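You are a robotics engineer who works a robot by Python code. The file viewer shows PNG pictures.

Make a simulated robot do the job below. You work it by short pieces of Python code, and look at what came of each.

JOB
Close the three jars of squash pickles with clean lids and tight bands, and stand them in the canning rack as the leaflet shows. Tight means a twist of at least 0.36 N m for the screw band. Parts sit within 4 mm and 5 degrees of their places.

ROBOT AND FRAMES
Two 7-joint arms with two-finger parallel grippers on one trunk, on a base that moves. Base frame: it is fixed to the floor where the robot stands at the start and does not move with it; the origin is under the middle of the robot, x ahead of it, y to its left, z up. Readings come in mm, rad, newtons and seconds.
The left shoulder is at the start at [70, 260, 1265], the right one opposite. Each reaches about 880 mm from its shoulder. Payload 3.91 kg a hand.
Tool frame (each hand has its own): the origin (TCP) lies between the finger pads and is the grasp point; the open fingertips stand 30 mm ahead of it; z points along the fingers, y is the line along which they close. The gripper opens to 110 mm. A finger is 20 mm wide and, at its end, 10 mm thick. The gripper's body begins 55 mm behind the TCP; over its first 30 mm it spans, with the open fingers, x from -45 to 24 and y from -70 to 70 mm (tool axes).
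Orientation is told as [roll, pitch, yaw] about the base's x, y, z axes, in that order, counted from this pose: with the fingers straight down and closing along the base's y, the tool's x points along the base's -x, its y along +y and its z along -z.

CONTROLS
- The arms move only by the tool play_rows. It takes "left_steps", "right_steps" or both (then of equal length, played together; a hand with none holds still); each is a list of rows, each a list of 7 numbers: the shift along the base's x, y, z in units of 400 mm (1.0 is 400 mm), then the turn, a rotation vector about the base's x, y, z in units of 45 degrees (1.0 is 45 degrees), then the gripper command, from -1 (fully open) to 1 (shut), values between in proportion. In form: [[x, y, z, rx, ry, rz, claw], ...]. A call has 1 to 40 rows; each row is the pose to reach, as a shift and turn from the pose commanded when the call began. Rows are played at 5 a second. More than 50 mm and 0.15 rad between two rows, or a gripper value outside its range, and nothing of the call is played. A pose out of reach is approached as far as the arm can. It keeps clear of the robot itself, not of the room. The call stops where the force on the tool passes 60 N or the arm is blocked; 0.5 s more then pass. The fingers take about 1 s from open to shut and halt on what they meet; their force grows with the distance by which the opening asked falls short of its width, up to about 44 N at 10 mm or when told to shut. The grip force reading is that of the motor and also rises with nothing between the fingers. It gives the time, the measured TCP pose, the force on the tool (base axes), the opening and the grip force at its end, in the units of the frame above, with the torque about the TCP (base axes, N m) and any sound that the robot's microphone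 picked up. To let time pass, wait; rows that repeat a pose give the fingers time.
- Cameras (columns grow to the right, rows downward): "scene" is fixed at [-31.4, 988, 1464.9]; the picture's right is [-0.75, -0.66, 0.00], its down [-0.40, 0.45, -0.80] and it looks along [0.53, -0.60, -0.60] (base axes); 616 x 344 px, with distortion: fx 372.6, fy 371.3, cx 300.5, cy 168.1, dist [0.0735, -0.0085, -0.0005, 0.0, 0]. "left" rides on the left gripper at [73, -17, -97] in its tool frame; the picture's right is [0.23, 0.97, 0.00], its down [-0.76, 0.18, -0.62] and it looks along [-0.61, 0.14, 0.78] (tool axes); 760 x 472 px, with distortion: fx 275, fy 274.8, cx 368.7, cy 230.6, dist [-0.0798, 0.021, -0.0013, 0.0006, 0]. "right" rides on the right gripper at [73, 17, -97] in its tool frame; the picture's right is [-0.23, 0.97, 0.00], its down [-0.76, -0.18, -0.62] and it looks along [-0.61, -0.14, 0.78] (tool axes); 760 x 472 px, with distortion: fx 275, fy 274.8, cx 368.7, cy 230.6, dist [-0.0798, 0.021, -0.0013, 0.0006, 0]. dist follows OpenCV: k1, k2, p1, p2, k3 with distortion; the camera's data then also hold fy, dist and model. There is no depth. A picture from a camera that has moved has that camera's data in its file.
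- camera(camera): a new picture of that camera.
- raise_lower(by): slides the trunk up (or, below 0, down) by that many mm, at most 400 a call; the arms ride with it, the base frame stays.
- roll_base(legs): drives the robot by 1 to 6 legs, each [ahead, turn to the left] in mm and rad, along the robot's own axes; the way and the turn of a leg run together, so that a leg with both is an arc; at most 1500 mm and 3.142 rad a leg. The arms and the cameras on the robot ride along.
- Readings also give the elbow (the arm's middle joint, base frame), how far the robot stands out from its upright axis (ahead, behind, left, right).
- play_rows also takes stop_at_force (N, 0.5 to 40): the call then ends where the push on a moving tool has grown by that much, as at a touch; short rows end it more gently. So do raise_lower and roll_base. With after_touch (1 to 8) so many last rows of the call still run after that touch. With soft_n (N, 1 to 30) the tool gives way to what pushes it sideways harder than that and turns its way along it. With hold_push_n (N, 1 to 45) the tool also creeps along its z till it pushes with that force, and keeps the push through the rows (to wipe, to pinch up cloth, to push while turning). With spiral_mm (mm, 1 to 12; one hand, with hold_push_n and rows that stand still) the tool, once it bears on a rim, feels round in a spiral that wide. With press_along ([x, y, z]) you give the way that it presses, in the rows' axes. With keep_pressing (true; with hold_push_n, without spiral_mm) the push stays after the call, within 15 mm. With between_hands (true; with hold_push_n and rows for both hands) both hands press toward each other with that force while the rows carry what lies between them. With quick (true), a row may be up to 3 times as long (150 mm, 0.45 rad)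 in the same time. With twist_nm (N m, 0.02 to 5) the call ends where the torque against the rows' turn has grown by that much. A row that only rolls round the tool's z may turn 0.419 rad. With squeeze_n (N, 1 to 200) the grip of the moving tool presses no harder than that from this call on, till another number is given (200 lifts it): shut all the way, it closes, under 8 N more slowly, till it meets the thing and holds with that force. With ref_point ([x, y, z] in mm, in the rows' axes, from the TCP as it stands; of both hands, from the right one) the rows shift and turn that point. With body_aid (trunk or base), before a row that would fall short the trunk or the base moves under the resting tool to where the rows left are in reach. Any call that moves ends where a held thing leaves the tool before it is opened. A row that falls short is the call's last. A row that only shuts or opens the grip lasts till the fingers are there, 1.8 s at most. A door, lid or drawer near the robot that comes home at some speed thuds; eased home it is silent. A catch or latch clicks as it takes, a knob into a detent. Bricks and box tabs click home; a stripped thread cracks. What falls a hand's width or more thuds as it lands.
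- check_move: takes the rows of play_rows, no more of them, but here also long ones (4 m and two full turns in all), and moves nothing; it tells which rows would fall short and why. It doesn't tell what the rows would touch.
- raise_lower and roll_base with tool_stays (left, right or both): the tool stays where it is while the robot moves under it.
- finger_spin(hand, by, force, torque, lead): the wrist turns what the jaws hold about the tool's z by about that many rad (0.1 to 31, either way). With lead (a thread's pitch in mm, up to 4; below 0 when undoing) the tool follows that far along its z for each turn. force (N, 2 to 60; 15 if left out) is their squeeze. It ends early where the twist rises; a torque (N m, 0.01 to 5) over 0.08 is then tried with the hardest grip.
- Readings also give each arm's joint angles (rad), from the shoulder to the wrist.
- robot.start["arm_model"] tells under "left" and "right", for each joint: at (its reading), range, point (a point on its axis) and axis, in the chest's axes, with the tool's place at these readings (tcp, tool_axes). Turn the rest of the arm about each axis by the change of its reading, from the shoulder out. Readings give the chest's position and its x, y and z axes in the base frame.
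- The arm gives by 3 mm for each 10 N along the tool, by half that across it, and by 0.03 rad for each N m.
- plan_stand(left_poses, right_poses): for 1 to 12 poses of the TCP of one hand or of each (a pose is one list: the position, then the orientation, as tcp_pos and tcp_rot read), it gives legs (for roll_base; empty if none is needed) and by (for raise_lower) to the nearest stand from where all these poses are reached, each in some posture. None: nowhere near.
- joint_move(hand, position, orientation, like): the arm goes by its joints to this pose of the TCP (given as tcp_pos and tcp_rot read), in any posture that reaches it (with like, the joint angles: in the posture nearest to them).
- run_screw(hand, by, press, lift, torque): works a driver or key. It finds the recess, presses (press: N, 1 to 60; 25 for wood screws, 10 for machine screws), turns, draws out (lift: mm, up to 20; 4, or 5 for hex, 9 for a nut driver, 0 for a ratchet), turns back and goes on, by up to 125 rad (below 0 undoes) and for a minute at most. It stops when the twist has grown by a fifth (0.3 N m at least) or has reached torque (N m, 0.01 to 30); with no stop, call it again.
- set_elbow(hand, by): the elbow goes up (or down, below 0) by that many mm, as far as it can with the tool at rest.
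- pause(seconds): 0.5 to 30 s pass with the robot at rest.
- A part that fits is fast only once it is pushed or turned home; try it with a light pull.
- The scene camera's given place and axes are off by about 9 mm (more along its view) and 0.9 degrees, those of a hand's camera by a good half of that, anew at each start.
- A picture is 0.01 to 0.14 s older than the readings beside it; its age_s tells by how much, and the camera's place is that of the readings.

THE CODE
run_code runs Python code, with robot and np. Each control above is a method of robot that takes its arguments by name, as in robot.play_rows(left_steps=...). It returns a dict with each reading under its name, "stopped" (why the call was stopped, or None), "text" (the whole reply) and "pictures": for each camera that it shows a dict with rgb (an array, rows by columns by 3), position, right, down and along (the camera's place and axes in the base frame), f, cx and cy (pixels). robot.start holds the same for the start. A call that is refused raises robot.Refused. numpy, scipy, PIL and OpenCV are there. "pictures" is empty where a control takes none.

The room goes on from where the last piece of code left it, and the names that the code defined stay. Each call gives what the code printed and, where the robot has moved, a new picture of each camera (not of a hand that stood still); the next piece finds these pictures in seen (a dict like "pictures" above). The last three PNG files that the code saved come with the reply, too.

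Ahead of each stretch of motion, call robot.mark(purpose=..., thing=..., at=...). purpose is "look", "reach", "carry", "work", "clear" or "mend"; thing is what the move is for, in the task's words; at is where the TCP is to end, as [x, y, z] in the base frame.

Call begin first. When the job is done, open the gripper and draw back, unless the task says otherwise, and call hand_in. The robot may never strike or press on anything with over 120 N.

Request:
begin()

```text
The code runs in /workdir/runs/start0.
clock: 0.0
left_tcp_pos: [330.7, 496.0, 1152.3]
left_tcp_rot: [0.001, -0.001, -0.002]
left_wrist_force: [0.3, -0.2, 0.5]
left_wrist_torque: [0.0, 0.02, 0.01]
left_gripper_width: 109.9
left_grasp_force: 0.1
left_joint angles: [-0.026, 2.168, 0.03, 2.234, -1.173, 0.457, 2.346]
left_elbow: [109.4, 572.9, 1477.5]
right_tcp_pos: [315.3, 33.3, 1180.4]
right_tcp_rot: [0.0, 0.0, 0.0]
right_wrist_force: [0.0, 1.0, 0.1]
right_wrist_torque: [-0.01, 0.02, 0.0]
right_gripper_width: 110.0
right_grasp_force: 0.1
right_joint angles: [2.176, -0.072, -1.494, 2.079, -1.269, 0.532, -2.454]
right_elbow: [379.6, -203.3, 1482.3]
trunk travel left (down, up): [-775.0, 165.0]
robot x, y, heading: [3.5, -0.0, -0.001]
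stands out: [461.0, 284.0, 657.0, 323.0]
chest position: [-1.4, 0.2, 1265.7]
chest axes: [[1.0, 0.0, -0.0001], [0.0, 1.0, -0.0003], [0.0001, 0.0003, 1.0]]
at 0 s; pictures: scene, right, left
```

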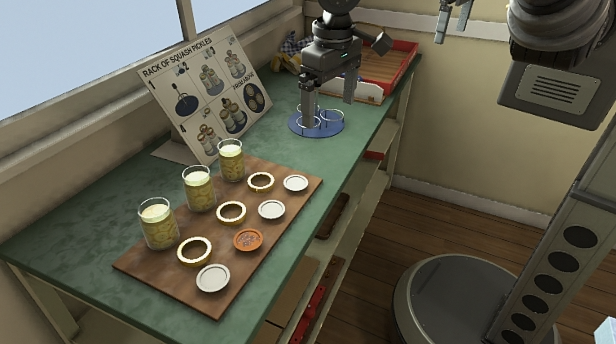

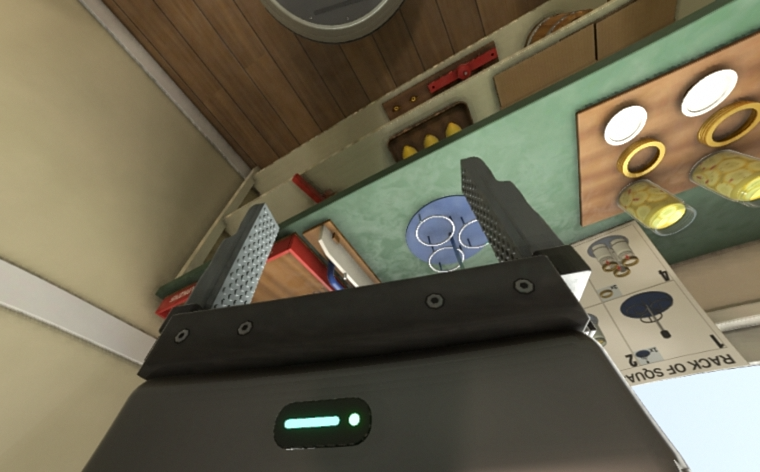

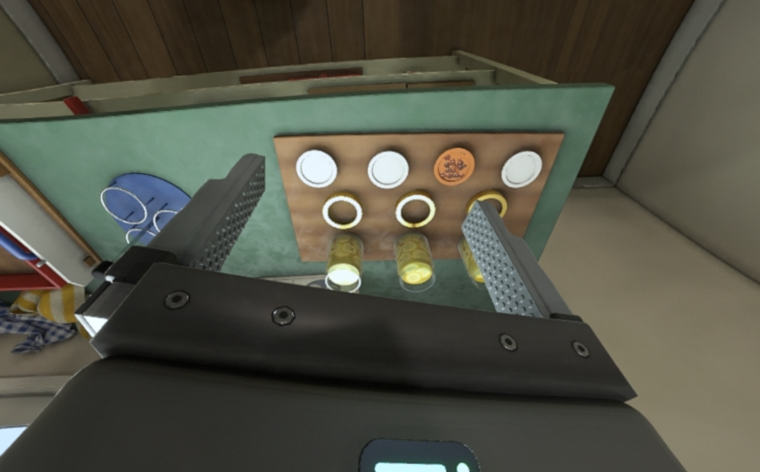

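```python
from PIL import Image
import cv2, json
S=robot.start
print(S.keys())
for k,p in S['pictures'].items():
    print(k,{a:(b if a!='rgb' else b.shape) for a,b in p.items()})
print(S['arm_model'])
def crop(p,box,s,name):
    im=Image.fromarray(p['rgb'] if isinstance(p,dict) else p).crop(box)
    im=im.resize((int(im.width*s),int(im.height*s)),Image.LANCZOS); im.save(name)
P0=S['pictures']
crop(P0['scene'],(125,15,285,175),6,'a.png')
crop(P0['scene'],(100,90,360,330),4.5,'b.png')
crop(P0['right'],(380,150,760,420),3.5,'c.png')
```

```text
dict_keys(['stopped', 'text', 'clock', 'left_tcp_pos', 'left_tcp_rot', 'left_wrist_force', 'left_wrist_torque', 'left_gripper_width', 'left_grasp_force', 'left_joint angles', 'left_elbow', 'right_tcp_pos', 'right_tcp_rot', 'right_wrist_force', 'right_wrist_torque', 'right_gripper_width', 'right_grasp_force', 'right_joint angles', 'right_elbow', 'trunk travel left (down, up)', 'robot x, y, heading', 'stands out', 'chest position', 'chest axes', 'pictures', 'arm_model'])
scene {'position': array([ -31.4,  988. , 1464.9]), 'right': array([-0.7514, -0.6598,  0.    ]), 'down': array([-0.3962,  0.4512, -0.7997]), 'along': array([ 0.5277, -0.6009, -0.6004]), 'f': 372.6, 'cx': 300.5, 'cy': 168.1, 'fy': 371.3, 'dist': array([ 0.0735, -0.0085, -0.0005,  0.    ,  0.    ]), 'model': 'radial', 'age_s': 0.121, 'rgb': (344, 616, 3)}
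right {'position': array([ 241.6,   51.5, 1277.2]), 'right': array([ 2.286e-01,  9.736e-01, -6.000e-04]), 'down': array([ 0.7623, -0.1786,  0.6222]), 'along': array([ 0.6056, -0.1427, -0.7829]), 'f': 275.0, 'cx': 368.7, 'cy': 230.6, 'fy': 274.8, 'dist': array([-0.0798,  0.021 , -0.0013,  0.0006,  0.    ]), 'model': 'radial', 'age_s': 0.125, 'rgb': (472, 760, 3)}
left {'position': array([ 258.8,  478.3, 1249.5]), 'right': array([-0.2265,  0.974 , -0.0011]), 'down': array([0.7606, 0.1775, 0.6244]), 'along': array([ 0.6084,  0.1406, -0.7811]), 'f': 275.0, 'cx': 368.7, 'cy': 230.6, 'fy': 274.8, 'dist': array([-0.0798,  0.021 , -0.0013,  0.0006,  0.    ]), 'model': 'radial', 'age_s': 0.118, 'rgb': (472, 760, 3)}
{'left': {'at': [-0.02635, 2.16787, 0.03037, 2.23402, -1.17338, 0.45797, 2.34537], 'range': [[-1.15192, 2.96706], [-0.40143, 2.56563], [-2.56563, 2.56563], [0.03491, 2.51327], [-1.46608, 1.46608], [-2.00713, 2.00713], [-3.00197, 3.00197]], 'point': [[69.9, 187.5, 0.1], [69.9, 259.8, 0.1], [71.5, 353.7, 64.0], [106.4, 572.2, 212.9], [306.6, 470.8, 146.0], [330.6, 495.3, 76.5], [330.6, 495.3, 21.5]], 'axis': [[0.0, -1.0, -0.0003], [0.9997, 0.0, -0.0263], [-0.0148, -0.8268, -0.5622], [0.0087, 0.5622, -0.827], [-0.6273, -0.641, -0.4424], [-0.7147, 0.6994, -0.0001], [-0.0002, -0.0001, 1.0]], 'slides': [False, False, False, False, False, False, False], 'tcp': [330.7, 495.3, -113.5], 'tool_axes': [[-1.0, 0.0, -0.0002], [0.0, 1.0, 0.0001], [0.0002, 0.0001, -1.0]]}, 'right': {'at': [2.17695, -0.07086, -1.49383, 2.07904, -1.26833, 0.53233, -2.45463], 'range': [[-1.15192, 2.96706], [-0.40143, 2.56563], [-2.56563, 2.56563], [0.03491, 2.51327], [-1.46608, 1.46608], [-2.00713, 2.00713], [-3.00197, 3.00197]], 'point': [[69.9, -188.1, 0.0], [69.9, -260.5, 0.0], [162.9, -252.5, 64.5],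 [376.9, -202.9, 215.8], [284.3, 7.7, 172.1], [314.8, 32.6, 105.3], [314.8, 32.6, 50.3]], 'axis': [[0.0, -1.0, -0.0003], [0.5699, 0.0002, -0.8217], [0.8197, 0.0706, 0.5685], [-0.5637, -0.0769, 0.8224], [0.6665, 0.5457, 0.5079], [-0.6335, 0.7737, 0.0002], [0.0002, 0.0004, -1.0]], 'slides': [False, False, False, False, False, False, False], 'tcp': [314.8, 32.7, -84.7], 'tool_axes': [[-1.0, 0.0008, -0.0002], [0.0008, 1.0, 0.0004], [0.0002, 0.0004, -1.0]]}}
at 0 s; pictures: a.png, b.png, c.png
```

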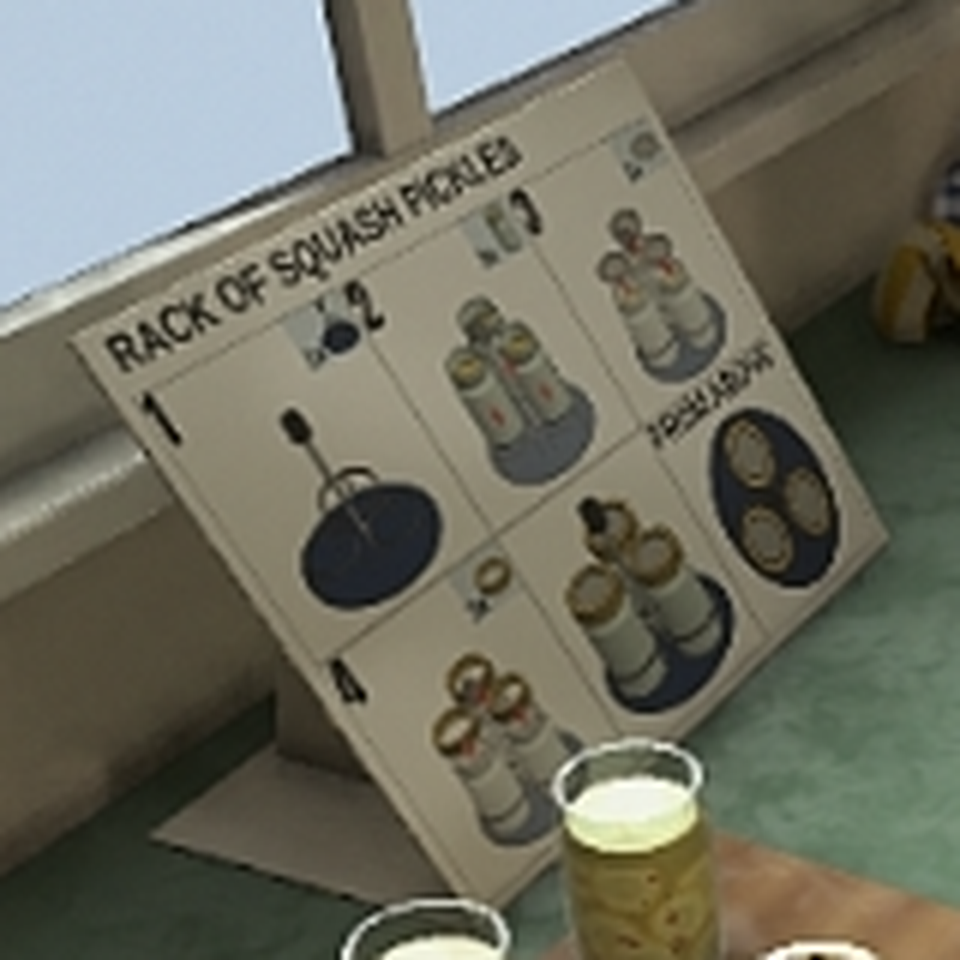

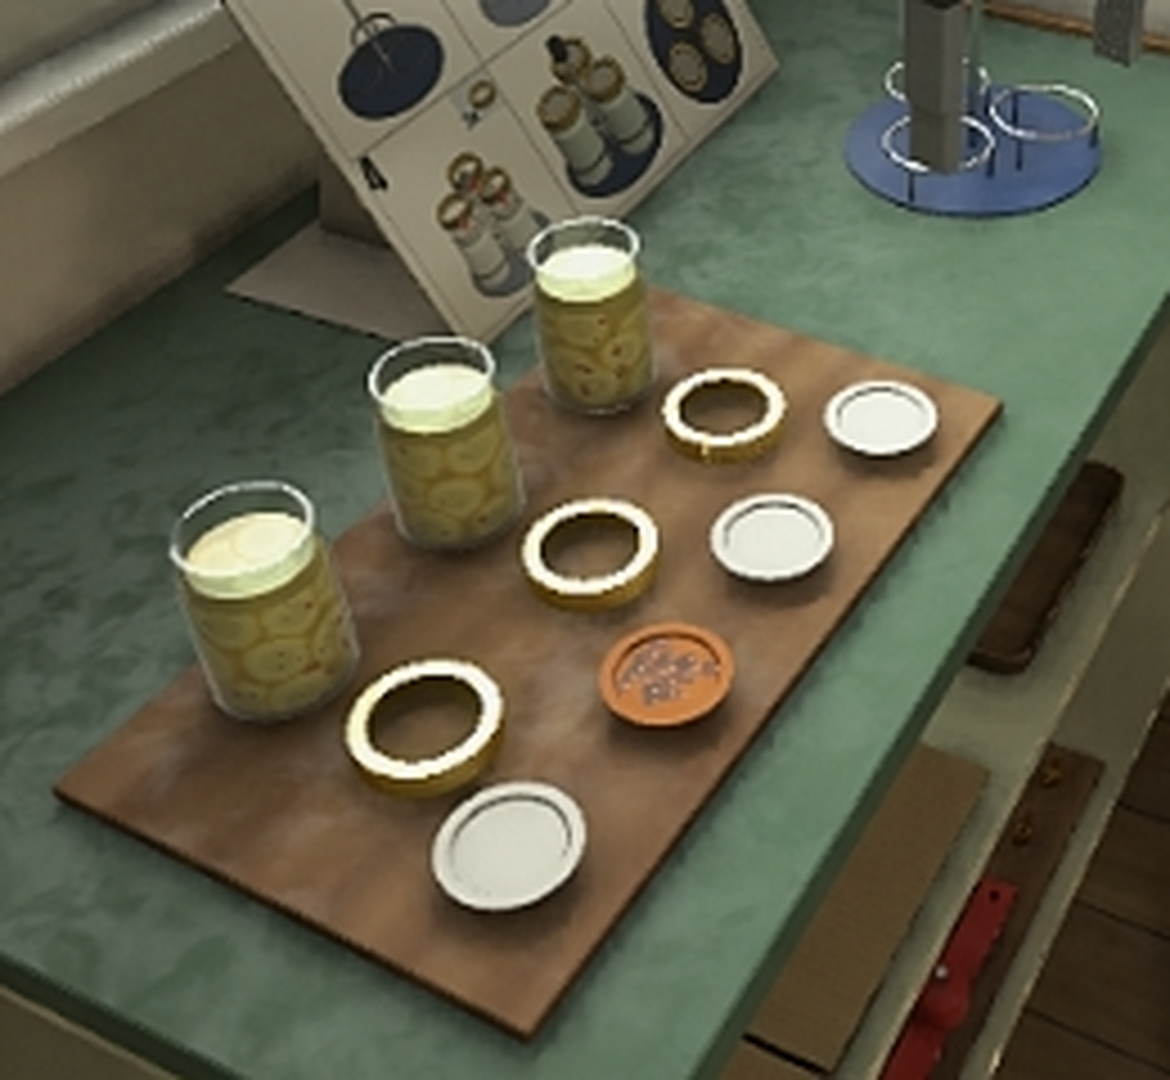

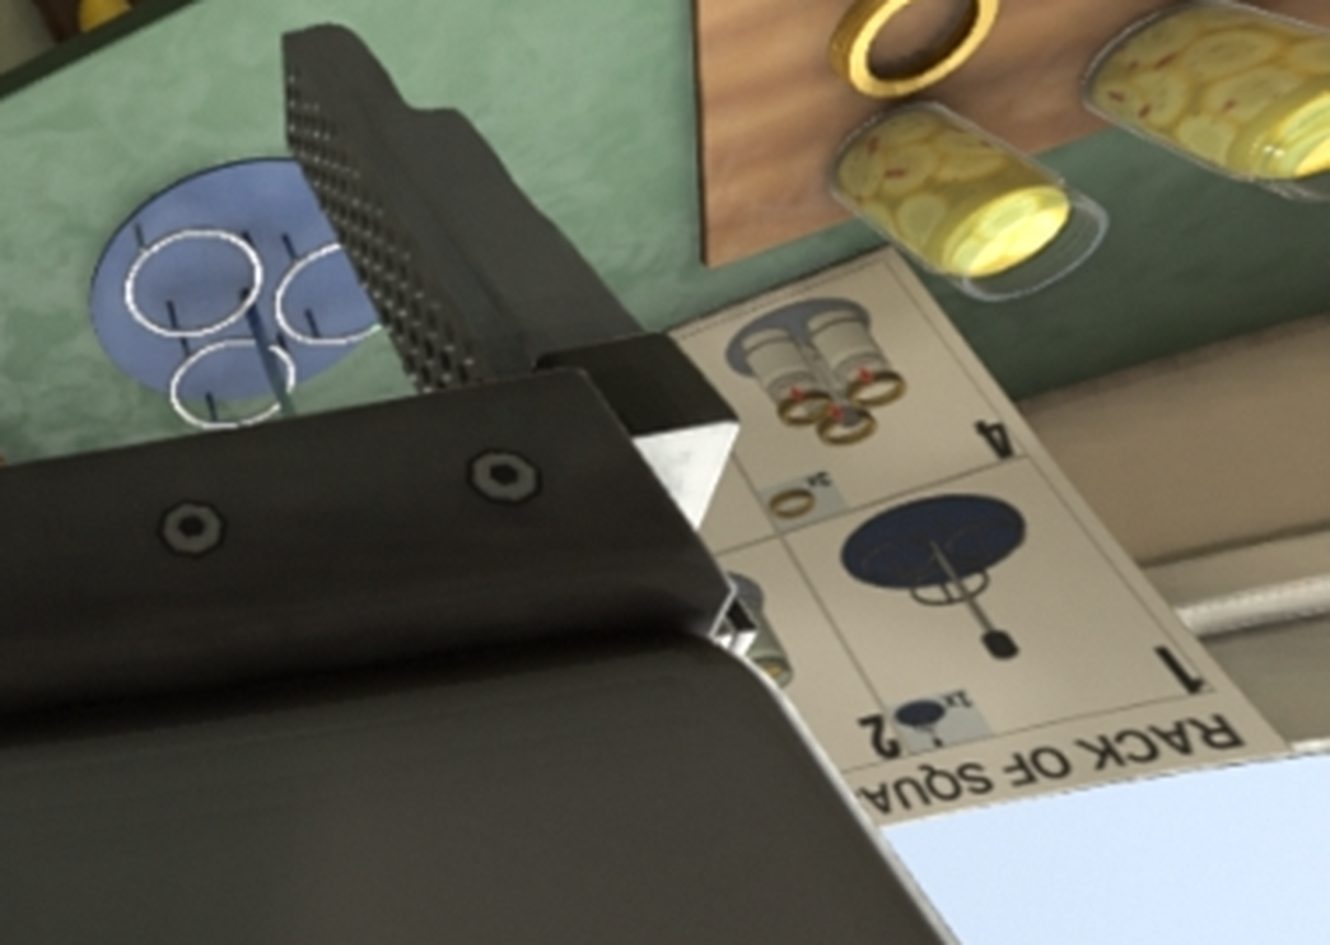

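```python
from scipy.spatial.transform import Rotation as Rot
from scipy.optimize import least_squares
np.set_printoptions(precision=2,suppress=True,linewidth=150)
def avgpic(cam,n=6):
    ps=[robot.camera(camera=cam)['pictures'][cam] for i in range(n)]
    p=dict(ps[-1]); p['rgb']=np.clip(np.mean([q['rgb'].astype(float) for q in ps],0),0,255).round().astype(np.uint8)
    return p
A0={c:avgpic(c,8) for c in ['scene','left','right']}
def Kof(p): return np.array([[p['f'],0,p['cx']],[0,p['fy'],p['cy']],[0,0,1]])
def Rof(p):
    M=np.array([p['right'],p['down'],p['along']],float).T
    u,s,vt=np.linalg.svd(M); return u@vt
def ray(p,uv):
    n=cv2.undistortPointsIter(np.array(uv,float).reshape(-1,1,2),Kof(p),np.array(p['dist'],float),None,None,(3,50,1e-9)).reshape(-1,2)
    d=np.c_[n,np.ones(len(n))]@Rof(p).T
    d/=np.linalg.norm(d,axis=1)[:,None]
    return d if np.ndim(uv)>1 else d[0]
def proj(p,X):
    X=np.array(X,float); Xc=(X.reshape(-1,3)-p['position'])@Rof(p)
    x=Xc[:,0]/Xc[:,2]; y=Xc[:,1]/Xc[:,2]; k1,k2,p1,p2,k3=p['dist']; r2=x*x+y*y
    f=1+k1*r2+k2*r2**2+k3*r2**3
    xd=x*f+2*p1*x*y+p2*(r2+2*x*x); yd=y*f+p1*(r2+2*y*y)+2*p2*x*y
    o=np.c_[p['f']*xd+p['cx'],p['fy']*yd+p['cy']]
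    return o if X.ndim>1 else o[0]
def onz(p,uv,z):
    d=ray(p,uv); o=np.array(p['position'])
    if d.ndim==1: return o+d*(z-o[2])/d[2]
    return o+d*((z-o[2])/d[:,2])[:,None]
def tri(*obs):
    A=np.zeros((3,3));b=np.zeros(3)
    for p,uv in obs:
        d=ray(p,uv);M=np.eye(3)-np.outer(d,d);A+=M;b+=M@p['position']
    X=np.linalg.solve(A,b)
    return X,[np.round(proj(p,X)-uv,1) for p,uv in obs]
sc,L,R=A0['scene'],A0['left'],A0['right']
print('lid1',tri((sc,(295.5,183)),(L,(316.5,168)),(R,(625.5,125))))
print('lid2',tri((sc,(271.3,209.3)),(L,(388.5,169)),(R,(709.5,93))))
print('lidR',tri((sc,(248,239.5)),(L,(453.5,166))))
print('lid3',tri((sc,(213,278)),(L,(521,168))))
print('band1',tri((sc,(260.8,180.5)),(L,(342.5,212)),(R,(643,159.5))))
print('band2',tri((sc,(231,211.5)),(L,(415,211))))
print('jar1top',tri((sc,(229.6,145.5)),(L,(343,280)),(R,(674,220))))
print('jar2top',tri((sc,(196,173.5)),(L,(417,280))))
print('board',tri((sc,(323,179)),(L,(274,136)),(R,(577,112))))
print('board',tri((sc,(217,319)),(L,(565,133))))
crop(sc,(125,15,285,175),6,'a.png')
crop(L,(260,120,580,310),4,'b.png')
crop(sc,(270,20,380,150),7,'c.png')
```

```text
lid1 (array([467.79, 434.56, 845.71]), [array([1.2, 3.4]), array([-3.8, -0.5]), array([4.1, 4.3])])
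lid2 (array([443.71, 546.68, 846.41]), [array([1.5, 3.7]), array([-4. , -0.4]), array([6.4, 4.1])])
lidR (array([412.32, 648.79, 859.22]), [array([1.4, 0.9]), array([0.1, 2.3])])
lid3 (array([391.13, 757.73, 856.19]), [array([1.8, 1.2]), array([0. , 2.7])])
band1 (array([541.37, 488.85, 846.8 ]), [array([1. , 3.7]), array([-3.8, -0.9]), array([4.8, 4.5])])
band2 (array([505.69, 617.42, 860.36]), [array([1.1, 0.9]), array([0.1, 1.9])])
jar1top (array([624.98, 510.89, 928.78]), [array([1.1, 4.4]), array([-3.4, -1.3]), array([6.2, 6.2])])
jar2top (array([588.8 , 638.58, 941.65]), [array([0.9, 1.2]), array([-0.1,  2. ])])
board (array([436.13, 359.74, 829.78]), [array([0.9, 3.6]), array([-5.2, -0.9]), array([4.1, 4.4])])
board (array([325.55, 801.97, 843.34]), [array([1.8, 1.1]), array([-0.1,  2.6])])
at 0 s; pictures: a.png, b.png, c.png
```

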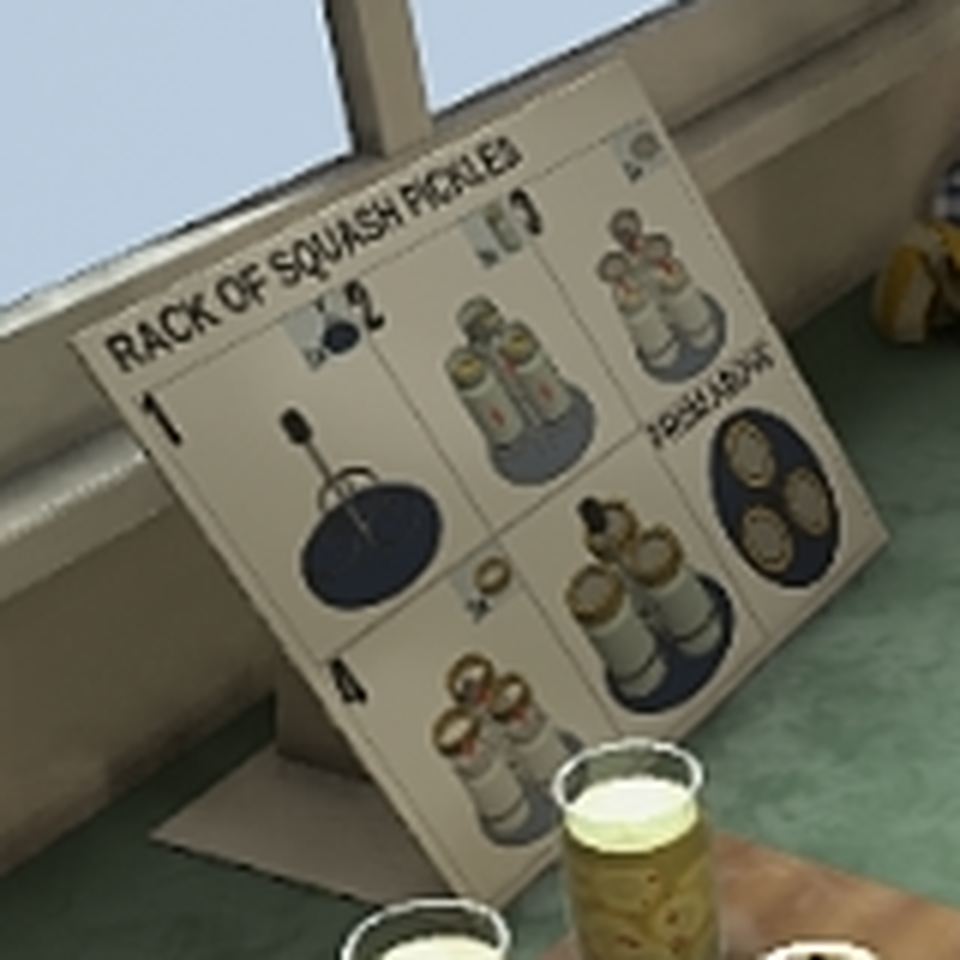

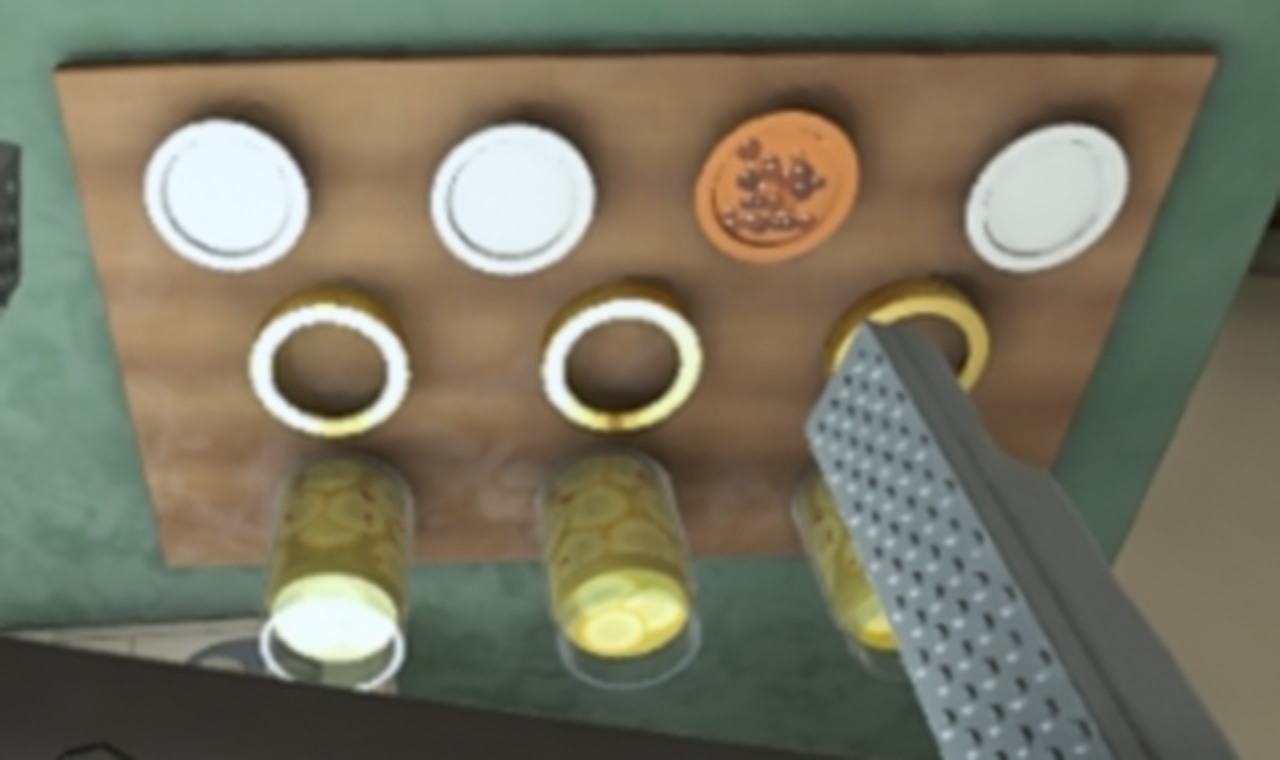

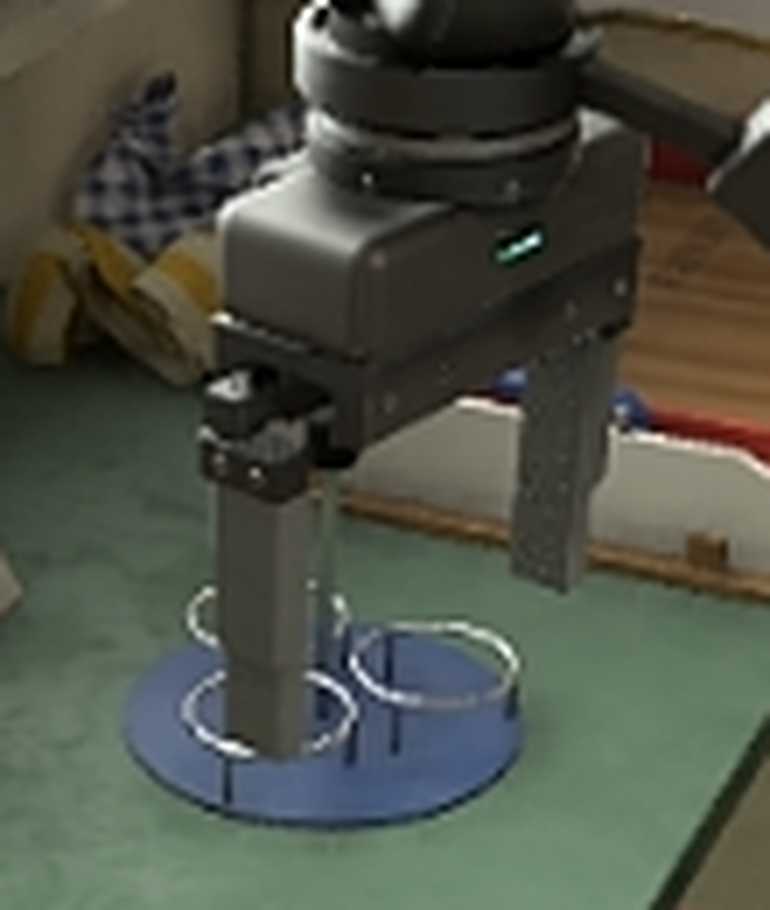

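```python
print('left wall floor',onz(L,[(612,183),(580,181),(650,95),(690,5)],0))
print('left wall skirt top',onz(L,[(618,186),(660,100),(705,5)],80))
print('right wall floor sc',onz(sc,[(392,186),(470,208),(545,230)],0))
print('right wall floor R',onz(R,[(255,168),(180,90),(100,0)],0))
print('table edge L',onz(L,[(0,121),(200,109),(400,96),(614,86),(540,262)],830))
print('table edge sc',onz(sc,[(422,55),(380,122),(320,218),(248,342),(0,250),(190,340)],830))
print('table edge R',onz(R,[(160,295),(300,213),(500,113),(730,0)],830))
print('obj',onz(sc,[(600,335),(610,318)],0),onz(sc,[(600,335),(610,318)],400),onz(sc,[(600,335),(610,318)],800))
print('ring near',tri((sc,(332,115)),(R,(435,231)),(L,(124,205))))
print('ring left',tri((sc,(308.5,122)),(R,(476,234)),(L,(172,225))))
print('ring far',tri((sc,(308.5,108)),(R,(446.5,260)),(L,(143,238))))
print('leaflet corner',tri((sc,(204,167)),(R,(635,221))))
print('leaflet top',tri((sc,(136,71)),(R,(750,364))))
crop(L,(80,150,220,270),8,'a.png')
crop(R,(390,180,510,290),9,'b.png')
crop(sc,(380,0,616,344),3.5,'c.png')
```

```text
left wall floor [[ 619.59 1898.84    0.  ]
 [ 653.29 1713.61    0.  ]
 [ 211.44 1732.89    0.  ]
 [ -63.06 1609.4     0.  ]]
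left wall skirt top [[ 603.05 1852.81   80.  ]
 [ 219.66 1710.63   80.  ]
 [ -51.74 1585.45   80.  ]]
right wall floor sc [[ 713.72 -710.14    0.  ]
 [ 287.05 -826.73    0.  ]
 [ -62.   -914.58    0.  ]]
right wall floor R [[ 700.49 -652.85    0.  ]
 [ 276.39 -806.81    0.  ]
 [ -67.35 -908.16    0.  ]]
table edge L [[503.95 -61.37 830.  ]
 [417.09 256.5  830.  ]
 [336.77 541.6  830.  ]
 [246.48 837.09 830.  ]
 [586.56 944.48 830.  ]]
table edge sc [[ 682.26 -683.31  830.  ]
 [ 496.44  -20.53  830.  ]
 [ 359.03  472.34  830.  ]
 [ 262.9   790.55  830.  ]
 [ 813.73  991.79  830.  ]
 [ 341.76  853.38  830.  ]]
table edge R [[ 676.56 -632.94  830.  ]
 [ 512.91 -152.75  830.  ]
 [ 403.39  226.81  830.  ]
 [ 324.66  510.67  830.  ]]
obj [[-367.96 -429.78    0.  ]
 [-383.7  -543.07   -0.  ]] [[-276.06  -42.65  400.  ]
 [-287.5  -125.    400.  ]] [[-184.16  344.49  800.  ]
 [-191.3   293.07  800.  ]]
ring near (array([605.31, 103.6 , 859.62]), [array([0.4, 2.5]), array([1.7, 3.7]), array([-3.5, -0.7])])
ring left (array([635.42, 184.48, 857.18]), [array([1.1, 2.5]), array([1.6, 4. ]), array([-1.6, -0.3])])
ring far (array([687.12, 120.08, 861.87]), [array([1.7, 2.9]), array([1. , 2.7]), array([-1.2,  2.6])])
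leaflet corner (array([708.19, 539.11, 834.65]), [array([2.9, 4.1]), array([2.5, 6.1])])
leaflet top (array([ 846.46,  590.6 , 1086.4 ]), [array([2.4, 5.8]), array([7.7, 9.7])])
at 0 s; pictures: a.png, b.png, c.png
```

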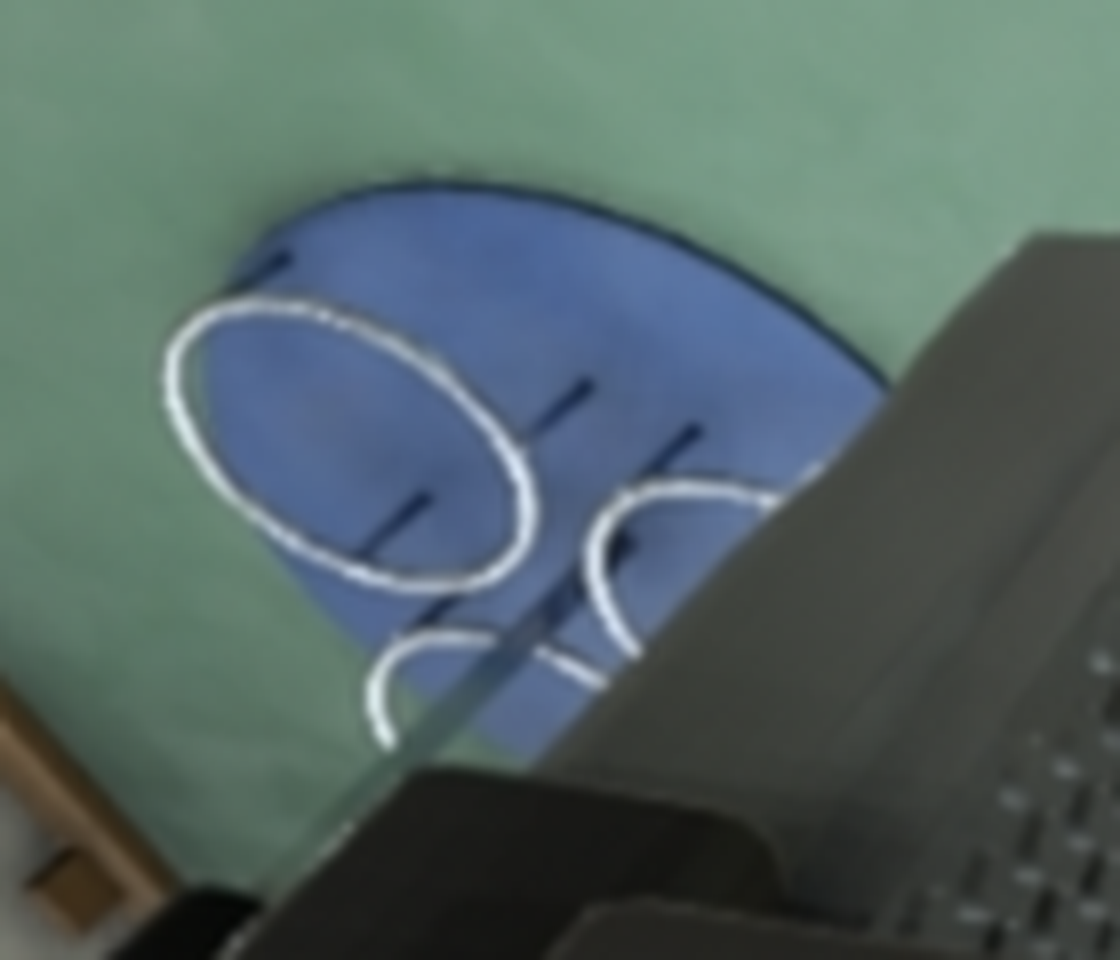

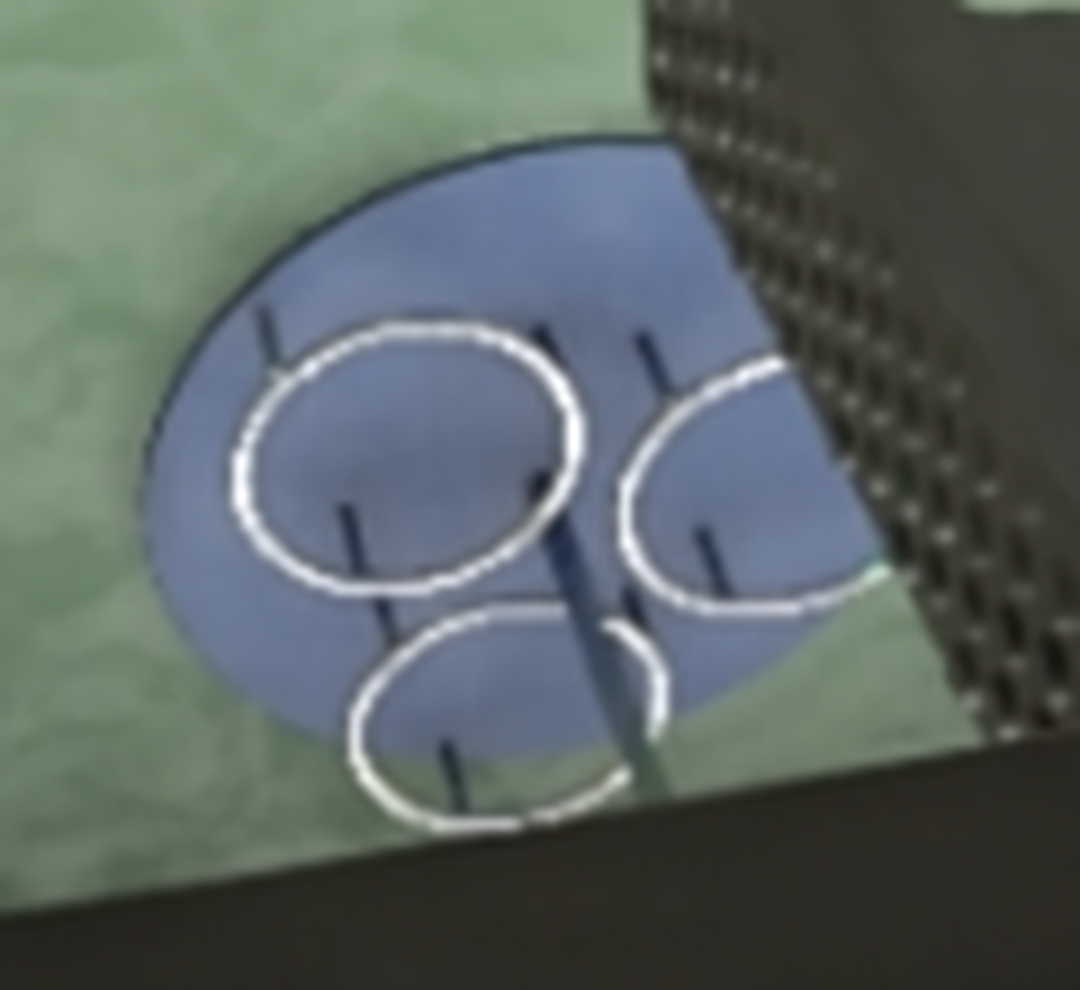

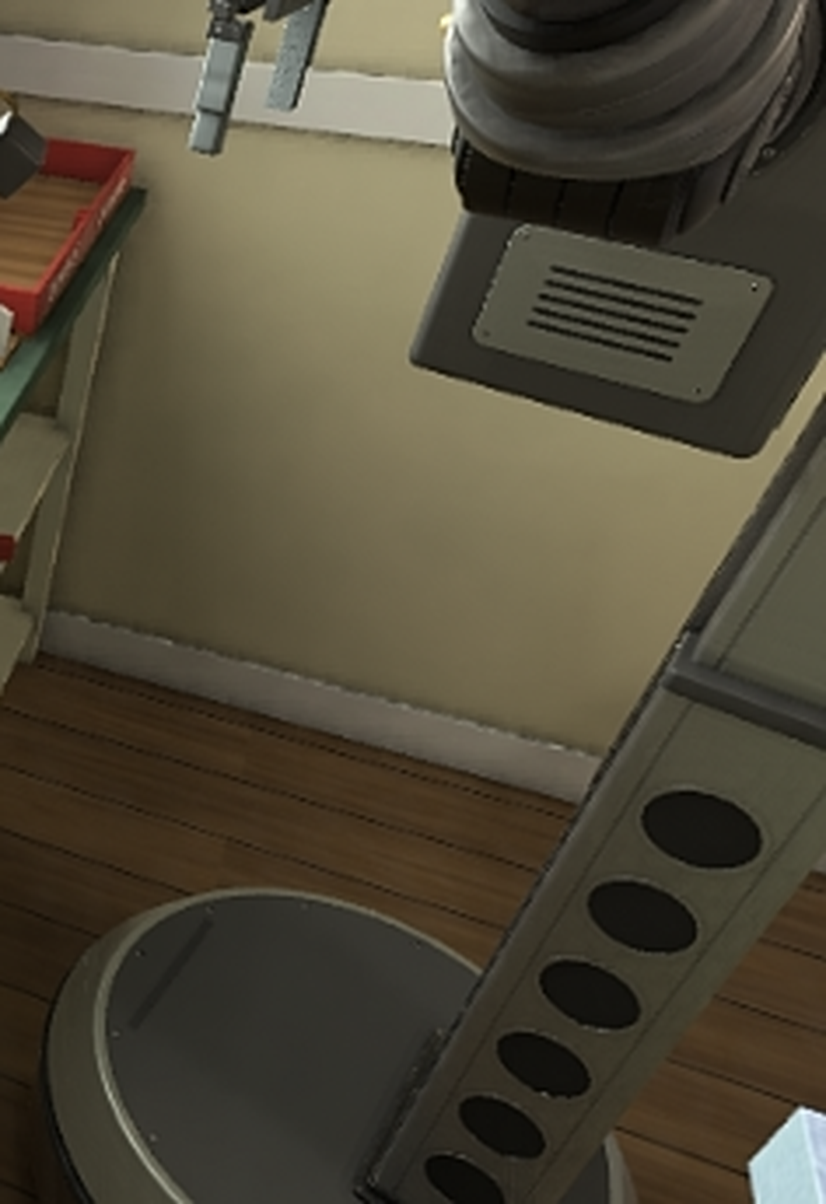

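```python
AM=S['arm_model']
def fk(h,q,allp=False):
    m=AM[h]; Rm=np.eye(3); t=np.zeros(3); pts=[];axs=[]
    for i in range(7):
        a=np.array(m['axis'][i]);a/=np.linalg.norm(a); p=np.array(m['point'][i])
        pts.append(Rm@p+t); axs.append(Rm@a)
        Ri=Rot.from_rotvec(a*(q[i]-m['at'][i])).as_matrix()
        t=t+Rm@(p-Ri@p); Rm=Rm@Ri
    P=Rm@np.array(m['tcp'])+t; T=Rm@np.array(m['tool_axes']).T
    return (P,T,np.array(pts),np.array(axs)) if allp else (P,T)
R0=np.diag([-1.,1,-1])
def Rtool(rpy): return Rot.from_euler('xyz',rpy).as_matrix()@R0
def rpyof(T): return Rot.from_matrix(T@R0.T).as_euler('xyz')
def Rz(a): return Rot.from_euler('z',a).as_matrix()
def ik(h,P,T,q0,it=80,center=0.05):
    rg=np.array(AM[h]['range']); q=np.array(q0,float); mid=rg.mean(1); w=(rg[:,1]-rg[:,0])/2
    for k in range(it):
        p,t,pts,axs=fk(h,q,True)
        e=np.r_[(P-p)/300,Rot.from_matrix(T@t.T).as_rotvec()]
        J=np.r_[np.cross(axs,p-pts).T/300,axs.T]
        Ji=J.T@np.linalg.inv(J@J.T+1e-3*np.eye(6))
        g=-((q-mid)/w)**5*center*(k<it-15)*5
        dq=Ji@e+(np.eye(7)-Ji@J)@g
        dq*=min(1,0.3/np.abs(dq).max()) if np.abs(dq).max()>0 else 1
        q=np.clip(q+dq,rg[:,0],rg[:,1])
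    p,t=fk(h,q)
    return q,np.linalg.norm(P-p),np.linalg.norm(Rot.from_matrix(T@t.T).as_rotvec()),np.min(np.minimum(q-rg[:,0],rg[:,1]-q)[:6])
TH=np.radians(16.5)
def uv(u,v,z=0): return Rz(TH)@np.array([u,v,z])
def touv(p): return Rz(-TH)@np.array(p)
for n,p in dict(jar1=(625,511,929),jar2=(589,638,941),lid1=(468,435,846),lid3=(391,758,856),rack=(642,136,860),edge=(417,256,830),edge2=(337,542,830),edge3=(513,-153,830),leaf=(708,539,835),leaft=(846,590,1086)).items(): print(n,touv(p))
def side_T(az,tilt):
    z=np.array([np.cos(az)*np.cos(tilt),np.sin(az)*np.cos(tilt),-np.sin(tilt)])
    y=np.array([np.sin(az),-np.cos(az),0]); x=np.cross(y,z)
    return np.c_[x,y,z]
print(side_T(0,0.1))
qR0=np.array(S['right_joint angles']);qL0=np.array(S['left_joint angles'])
def evalstand(u,v,hd,zc,az=-25,verbose=True):
    c=uv(u,v,zc); Rc=Rz(TH+np.radians(hd)); out=[]
    for n,p in dict(lid1=(575,284,870),lid3=(575,615,870),jar1=(745,312,960),jar3=(745,577,960),jar3h=(745,577,1020),rackfar=(700,-80,940),rackfarh=(700,-80,1060),racknear=(610,-72,940)).items():
        q,e,er,m=ik('right',Rc.T@(uv(*p)-c),Rtool([0,0,0]),qR0)
        out.append((n,q,e,er,m))
    for n,p in dict(h1=(745,312,890),h3=(745,577,890),h3b=(640,620,910)).items():
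        q,e,er,m=ik('left',Rc.T@(uv(*p)-c),Rc.T@side_T(TH+np.radians(az),np.radians(10)),[0.3,0.3,0,1.5,0,0,0])
        out.append((n,q,e,er,m))
    if verbose:
        for o in out: print(o[0],o[1],'err %.1f %.2f margin %.2f'%o[2:])
    return out
for st in [(130,450,20,1150),(130,420,30,1150),(130,500,10,1150)]:
    print(st);evalstand(*st)
```

```text
jar1 [744.39 312.45 929.  ]
jar2 [745.95 444.44 941.  ]
lid1 [572.27 284.17 846.  ]
lid3 [590.18 615.74 856.  ]
rack [654.19 -51.94 860.  ]
edge [472.54 127.02 830.  ]
edge2 [477.06 423.97 830.  ]
edge3 [ 448.42 -292.4   830.  ]
leaf [831.93 315.72 835.  ]
leaft [ 978.73  325.43 1086.  ]
[[ 0.1  0.   1. ]
 [ 0.  -1.   0. ]
 [ 1.   0.  -0.1]]
(130, 450, 20, 1150)
lid1 [ 1.78  0.88 -1.94  2.44 -1.33 -0.07 -3.  ] err 0.1 0.18 margin 0.07
lid3 [ 1.92 -0.1  -2.15  1.69 -0.93  0.27 -2.93] err 0.0 0.00 margin 0.30
jar1 [ 2.34  0.46 -2.57  1.82 -0.68  0.53 -3.  ] err 89.5 0.45 margin 0.00
jar3 [ 2.15 -0.12 -2.57  1.33 -0.46  0.8  -3.  ] err 54.1 0.11 margin 0.00
jar3h [ 2.25 -0.13 -2.57  1.32 -0.45  0.92 -3.  ] err 57.8 0.10 margin 0.00
rackfar [ 2.83  1.34 -2.57  1.41 -1.47  0.55 -3.  ] err 180.3 1.71 margin 0.00
rackfarh [ 2.97  0.47 -2.57  1.85  0.83  1.74 -3.  ] err 573.5 1.40 margin 0.00
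racknear [ 2.78  1.34 -2.57  1.33 -1.47  0.73 -3.  ] err 222.4 1.79 margin 0.00
h1 [ 1.03 -0.37 -1.76  1.11  0.37 -0.7  -2.02] err 0.0 0.00 margin 0.03
h3 [ 1.05  0.27 -1.59  1.6   0.25 -0.53 -2.06] err 0.0 0.00 margin 0.68
h3b [ 0.85  0.51 -1.43  2.03  0.25 -0.67 -2.27] err 0.0 0.00 margin 0.48
(130, 420, 30, 1150)
lid1 [ 1.78  1.02 -1.94  2.51 -1.37 -0.1  -3.  ] err 19.8 0.25 margin 0.00
lid3 [ 1.92  0.04 -2.16  1.79 -0.94  0.22 -3.  ] err 0.0 0.00 margin 0.40
jar1 [ 2.4   0.72 -2.57  1.94 -0.9   0.41 -3.  ] err 55.8 0.64 margin 0.00
jar3 [ 2.2   0.03 -2.57  1.48 -0.46  0.73 -3.  ] err 81.5 0.18 margin 0.00
jar3h [ 2.32  0.01 -2.57  1.47 -0.45  0.85 -3.  ] err 87.7 0.16 margin 0.00
rackfar [ 0.58  1.63 -0.89  0.99  1.47  2.01 -1.98] err 177.5 1.04 margin 0.00
rackfarh [ 2.97  0.78 -2.57  1.58 -0.17  1.91 -3.  ] err 520.8 0.86 margin 0.00
racknear [ 0.55  1.76 -1.11  1.35  1.47  2.01 -1.53] err 167.9 1.21 margin 0.00
h1 [ 0.97 -0.4  -1.71  1.02  0.28 -0.54 -2.08] err 63.6 0.08 margin 0.00
h3 [ 1.09  0.11 -1.6   1.42  0.14 -0.36 -2.  ] err 0.0 0.00 margin 0.52
h3b [ 0.96  0.39 -1.48  1.88  0.11 -0.52 -2.14] err 0.0 0.00 margin 0.63
(130, 500, 10, 1150)
lid1 [ 1.85  0.77 -2.05  2.3  -1.23 -0.03 -3.  ] err 0.1 0.24 margin 0.22
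lid3 [ 1.91 -0.18 -2.11  1.67 -0.94  0.28 -2.87] err 0.0 0.00 margin 0.23
jar1 [ 2.29  0.28 -2.57  1.68 -0.55  0.63 -3.  ] err 109.0 0.34 margin 0.00
jar3 [ 2.11 -0.23 -2.57  1.22 -0.49  0.85 -3.  ] err 31.7 0.06 margin 0.00
jar3h [ 2.21 -0.23 -2.57  1.2  -0.48  0.97 -3.  ] err 33.6 0.06 margin 0.00
rackfar [ 2.68  0.66 -2.57  1.33 -0.53  1.52 -3.  ] err 510.3 0.86 margin 0.00
rackfarh [ 2.97  0.09 -2.57  2.14  0.21  1.43 -3.  ] err 596.7 0.87 margin 0.00
racknear [ 2.59  1.27 -2.57  1.46 -1.47  0.41 -3.  ] err 85.9 1.63 margin 0.00
h1 [ 1.07 -0.32 -1.79  1.13  0.45 -0.84 -1.98] err 0.0 0.00 margin 0.08
h3 [ 1.02  0.37 -1.62  1.74  0.43 -0.7  -2.15] err 0.0 0.00 margin 0.77
h3b [ 0.73  0.54 -1.42  2.15  0.54 -0.81 -2.54] err 0.0 0.00 margin 0.36
at 0 s; pictures: none, as the robot has not moved
```

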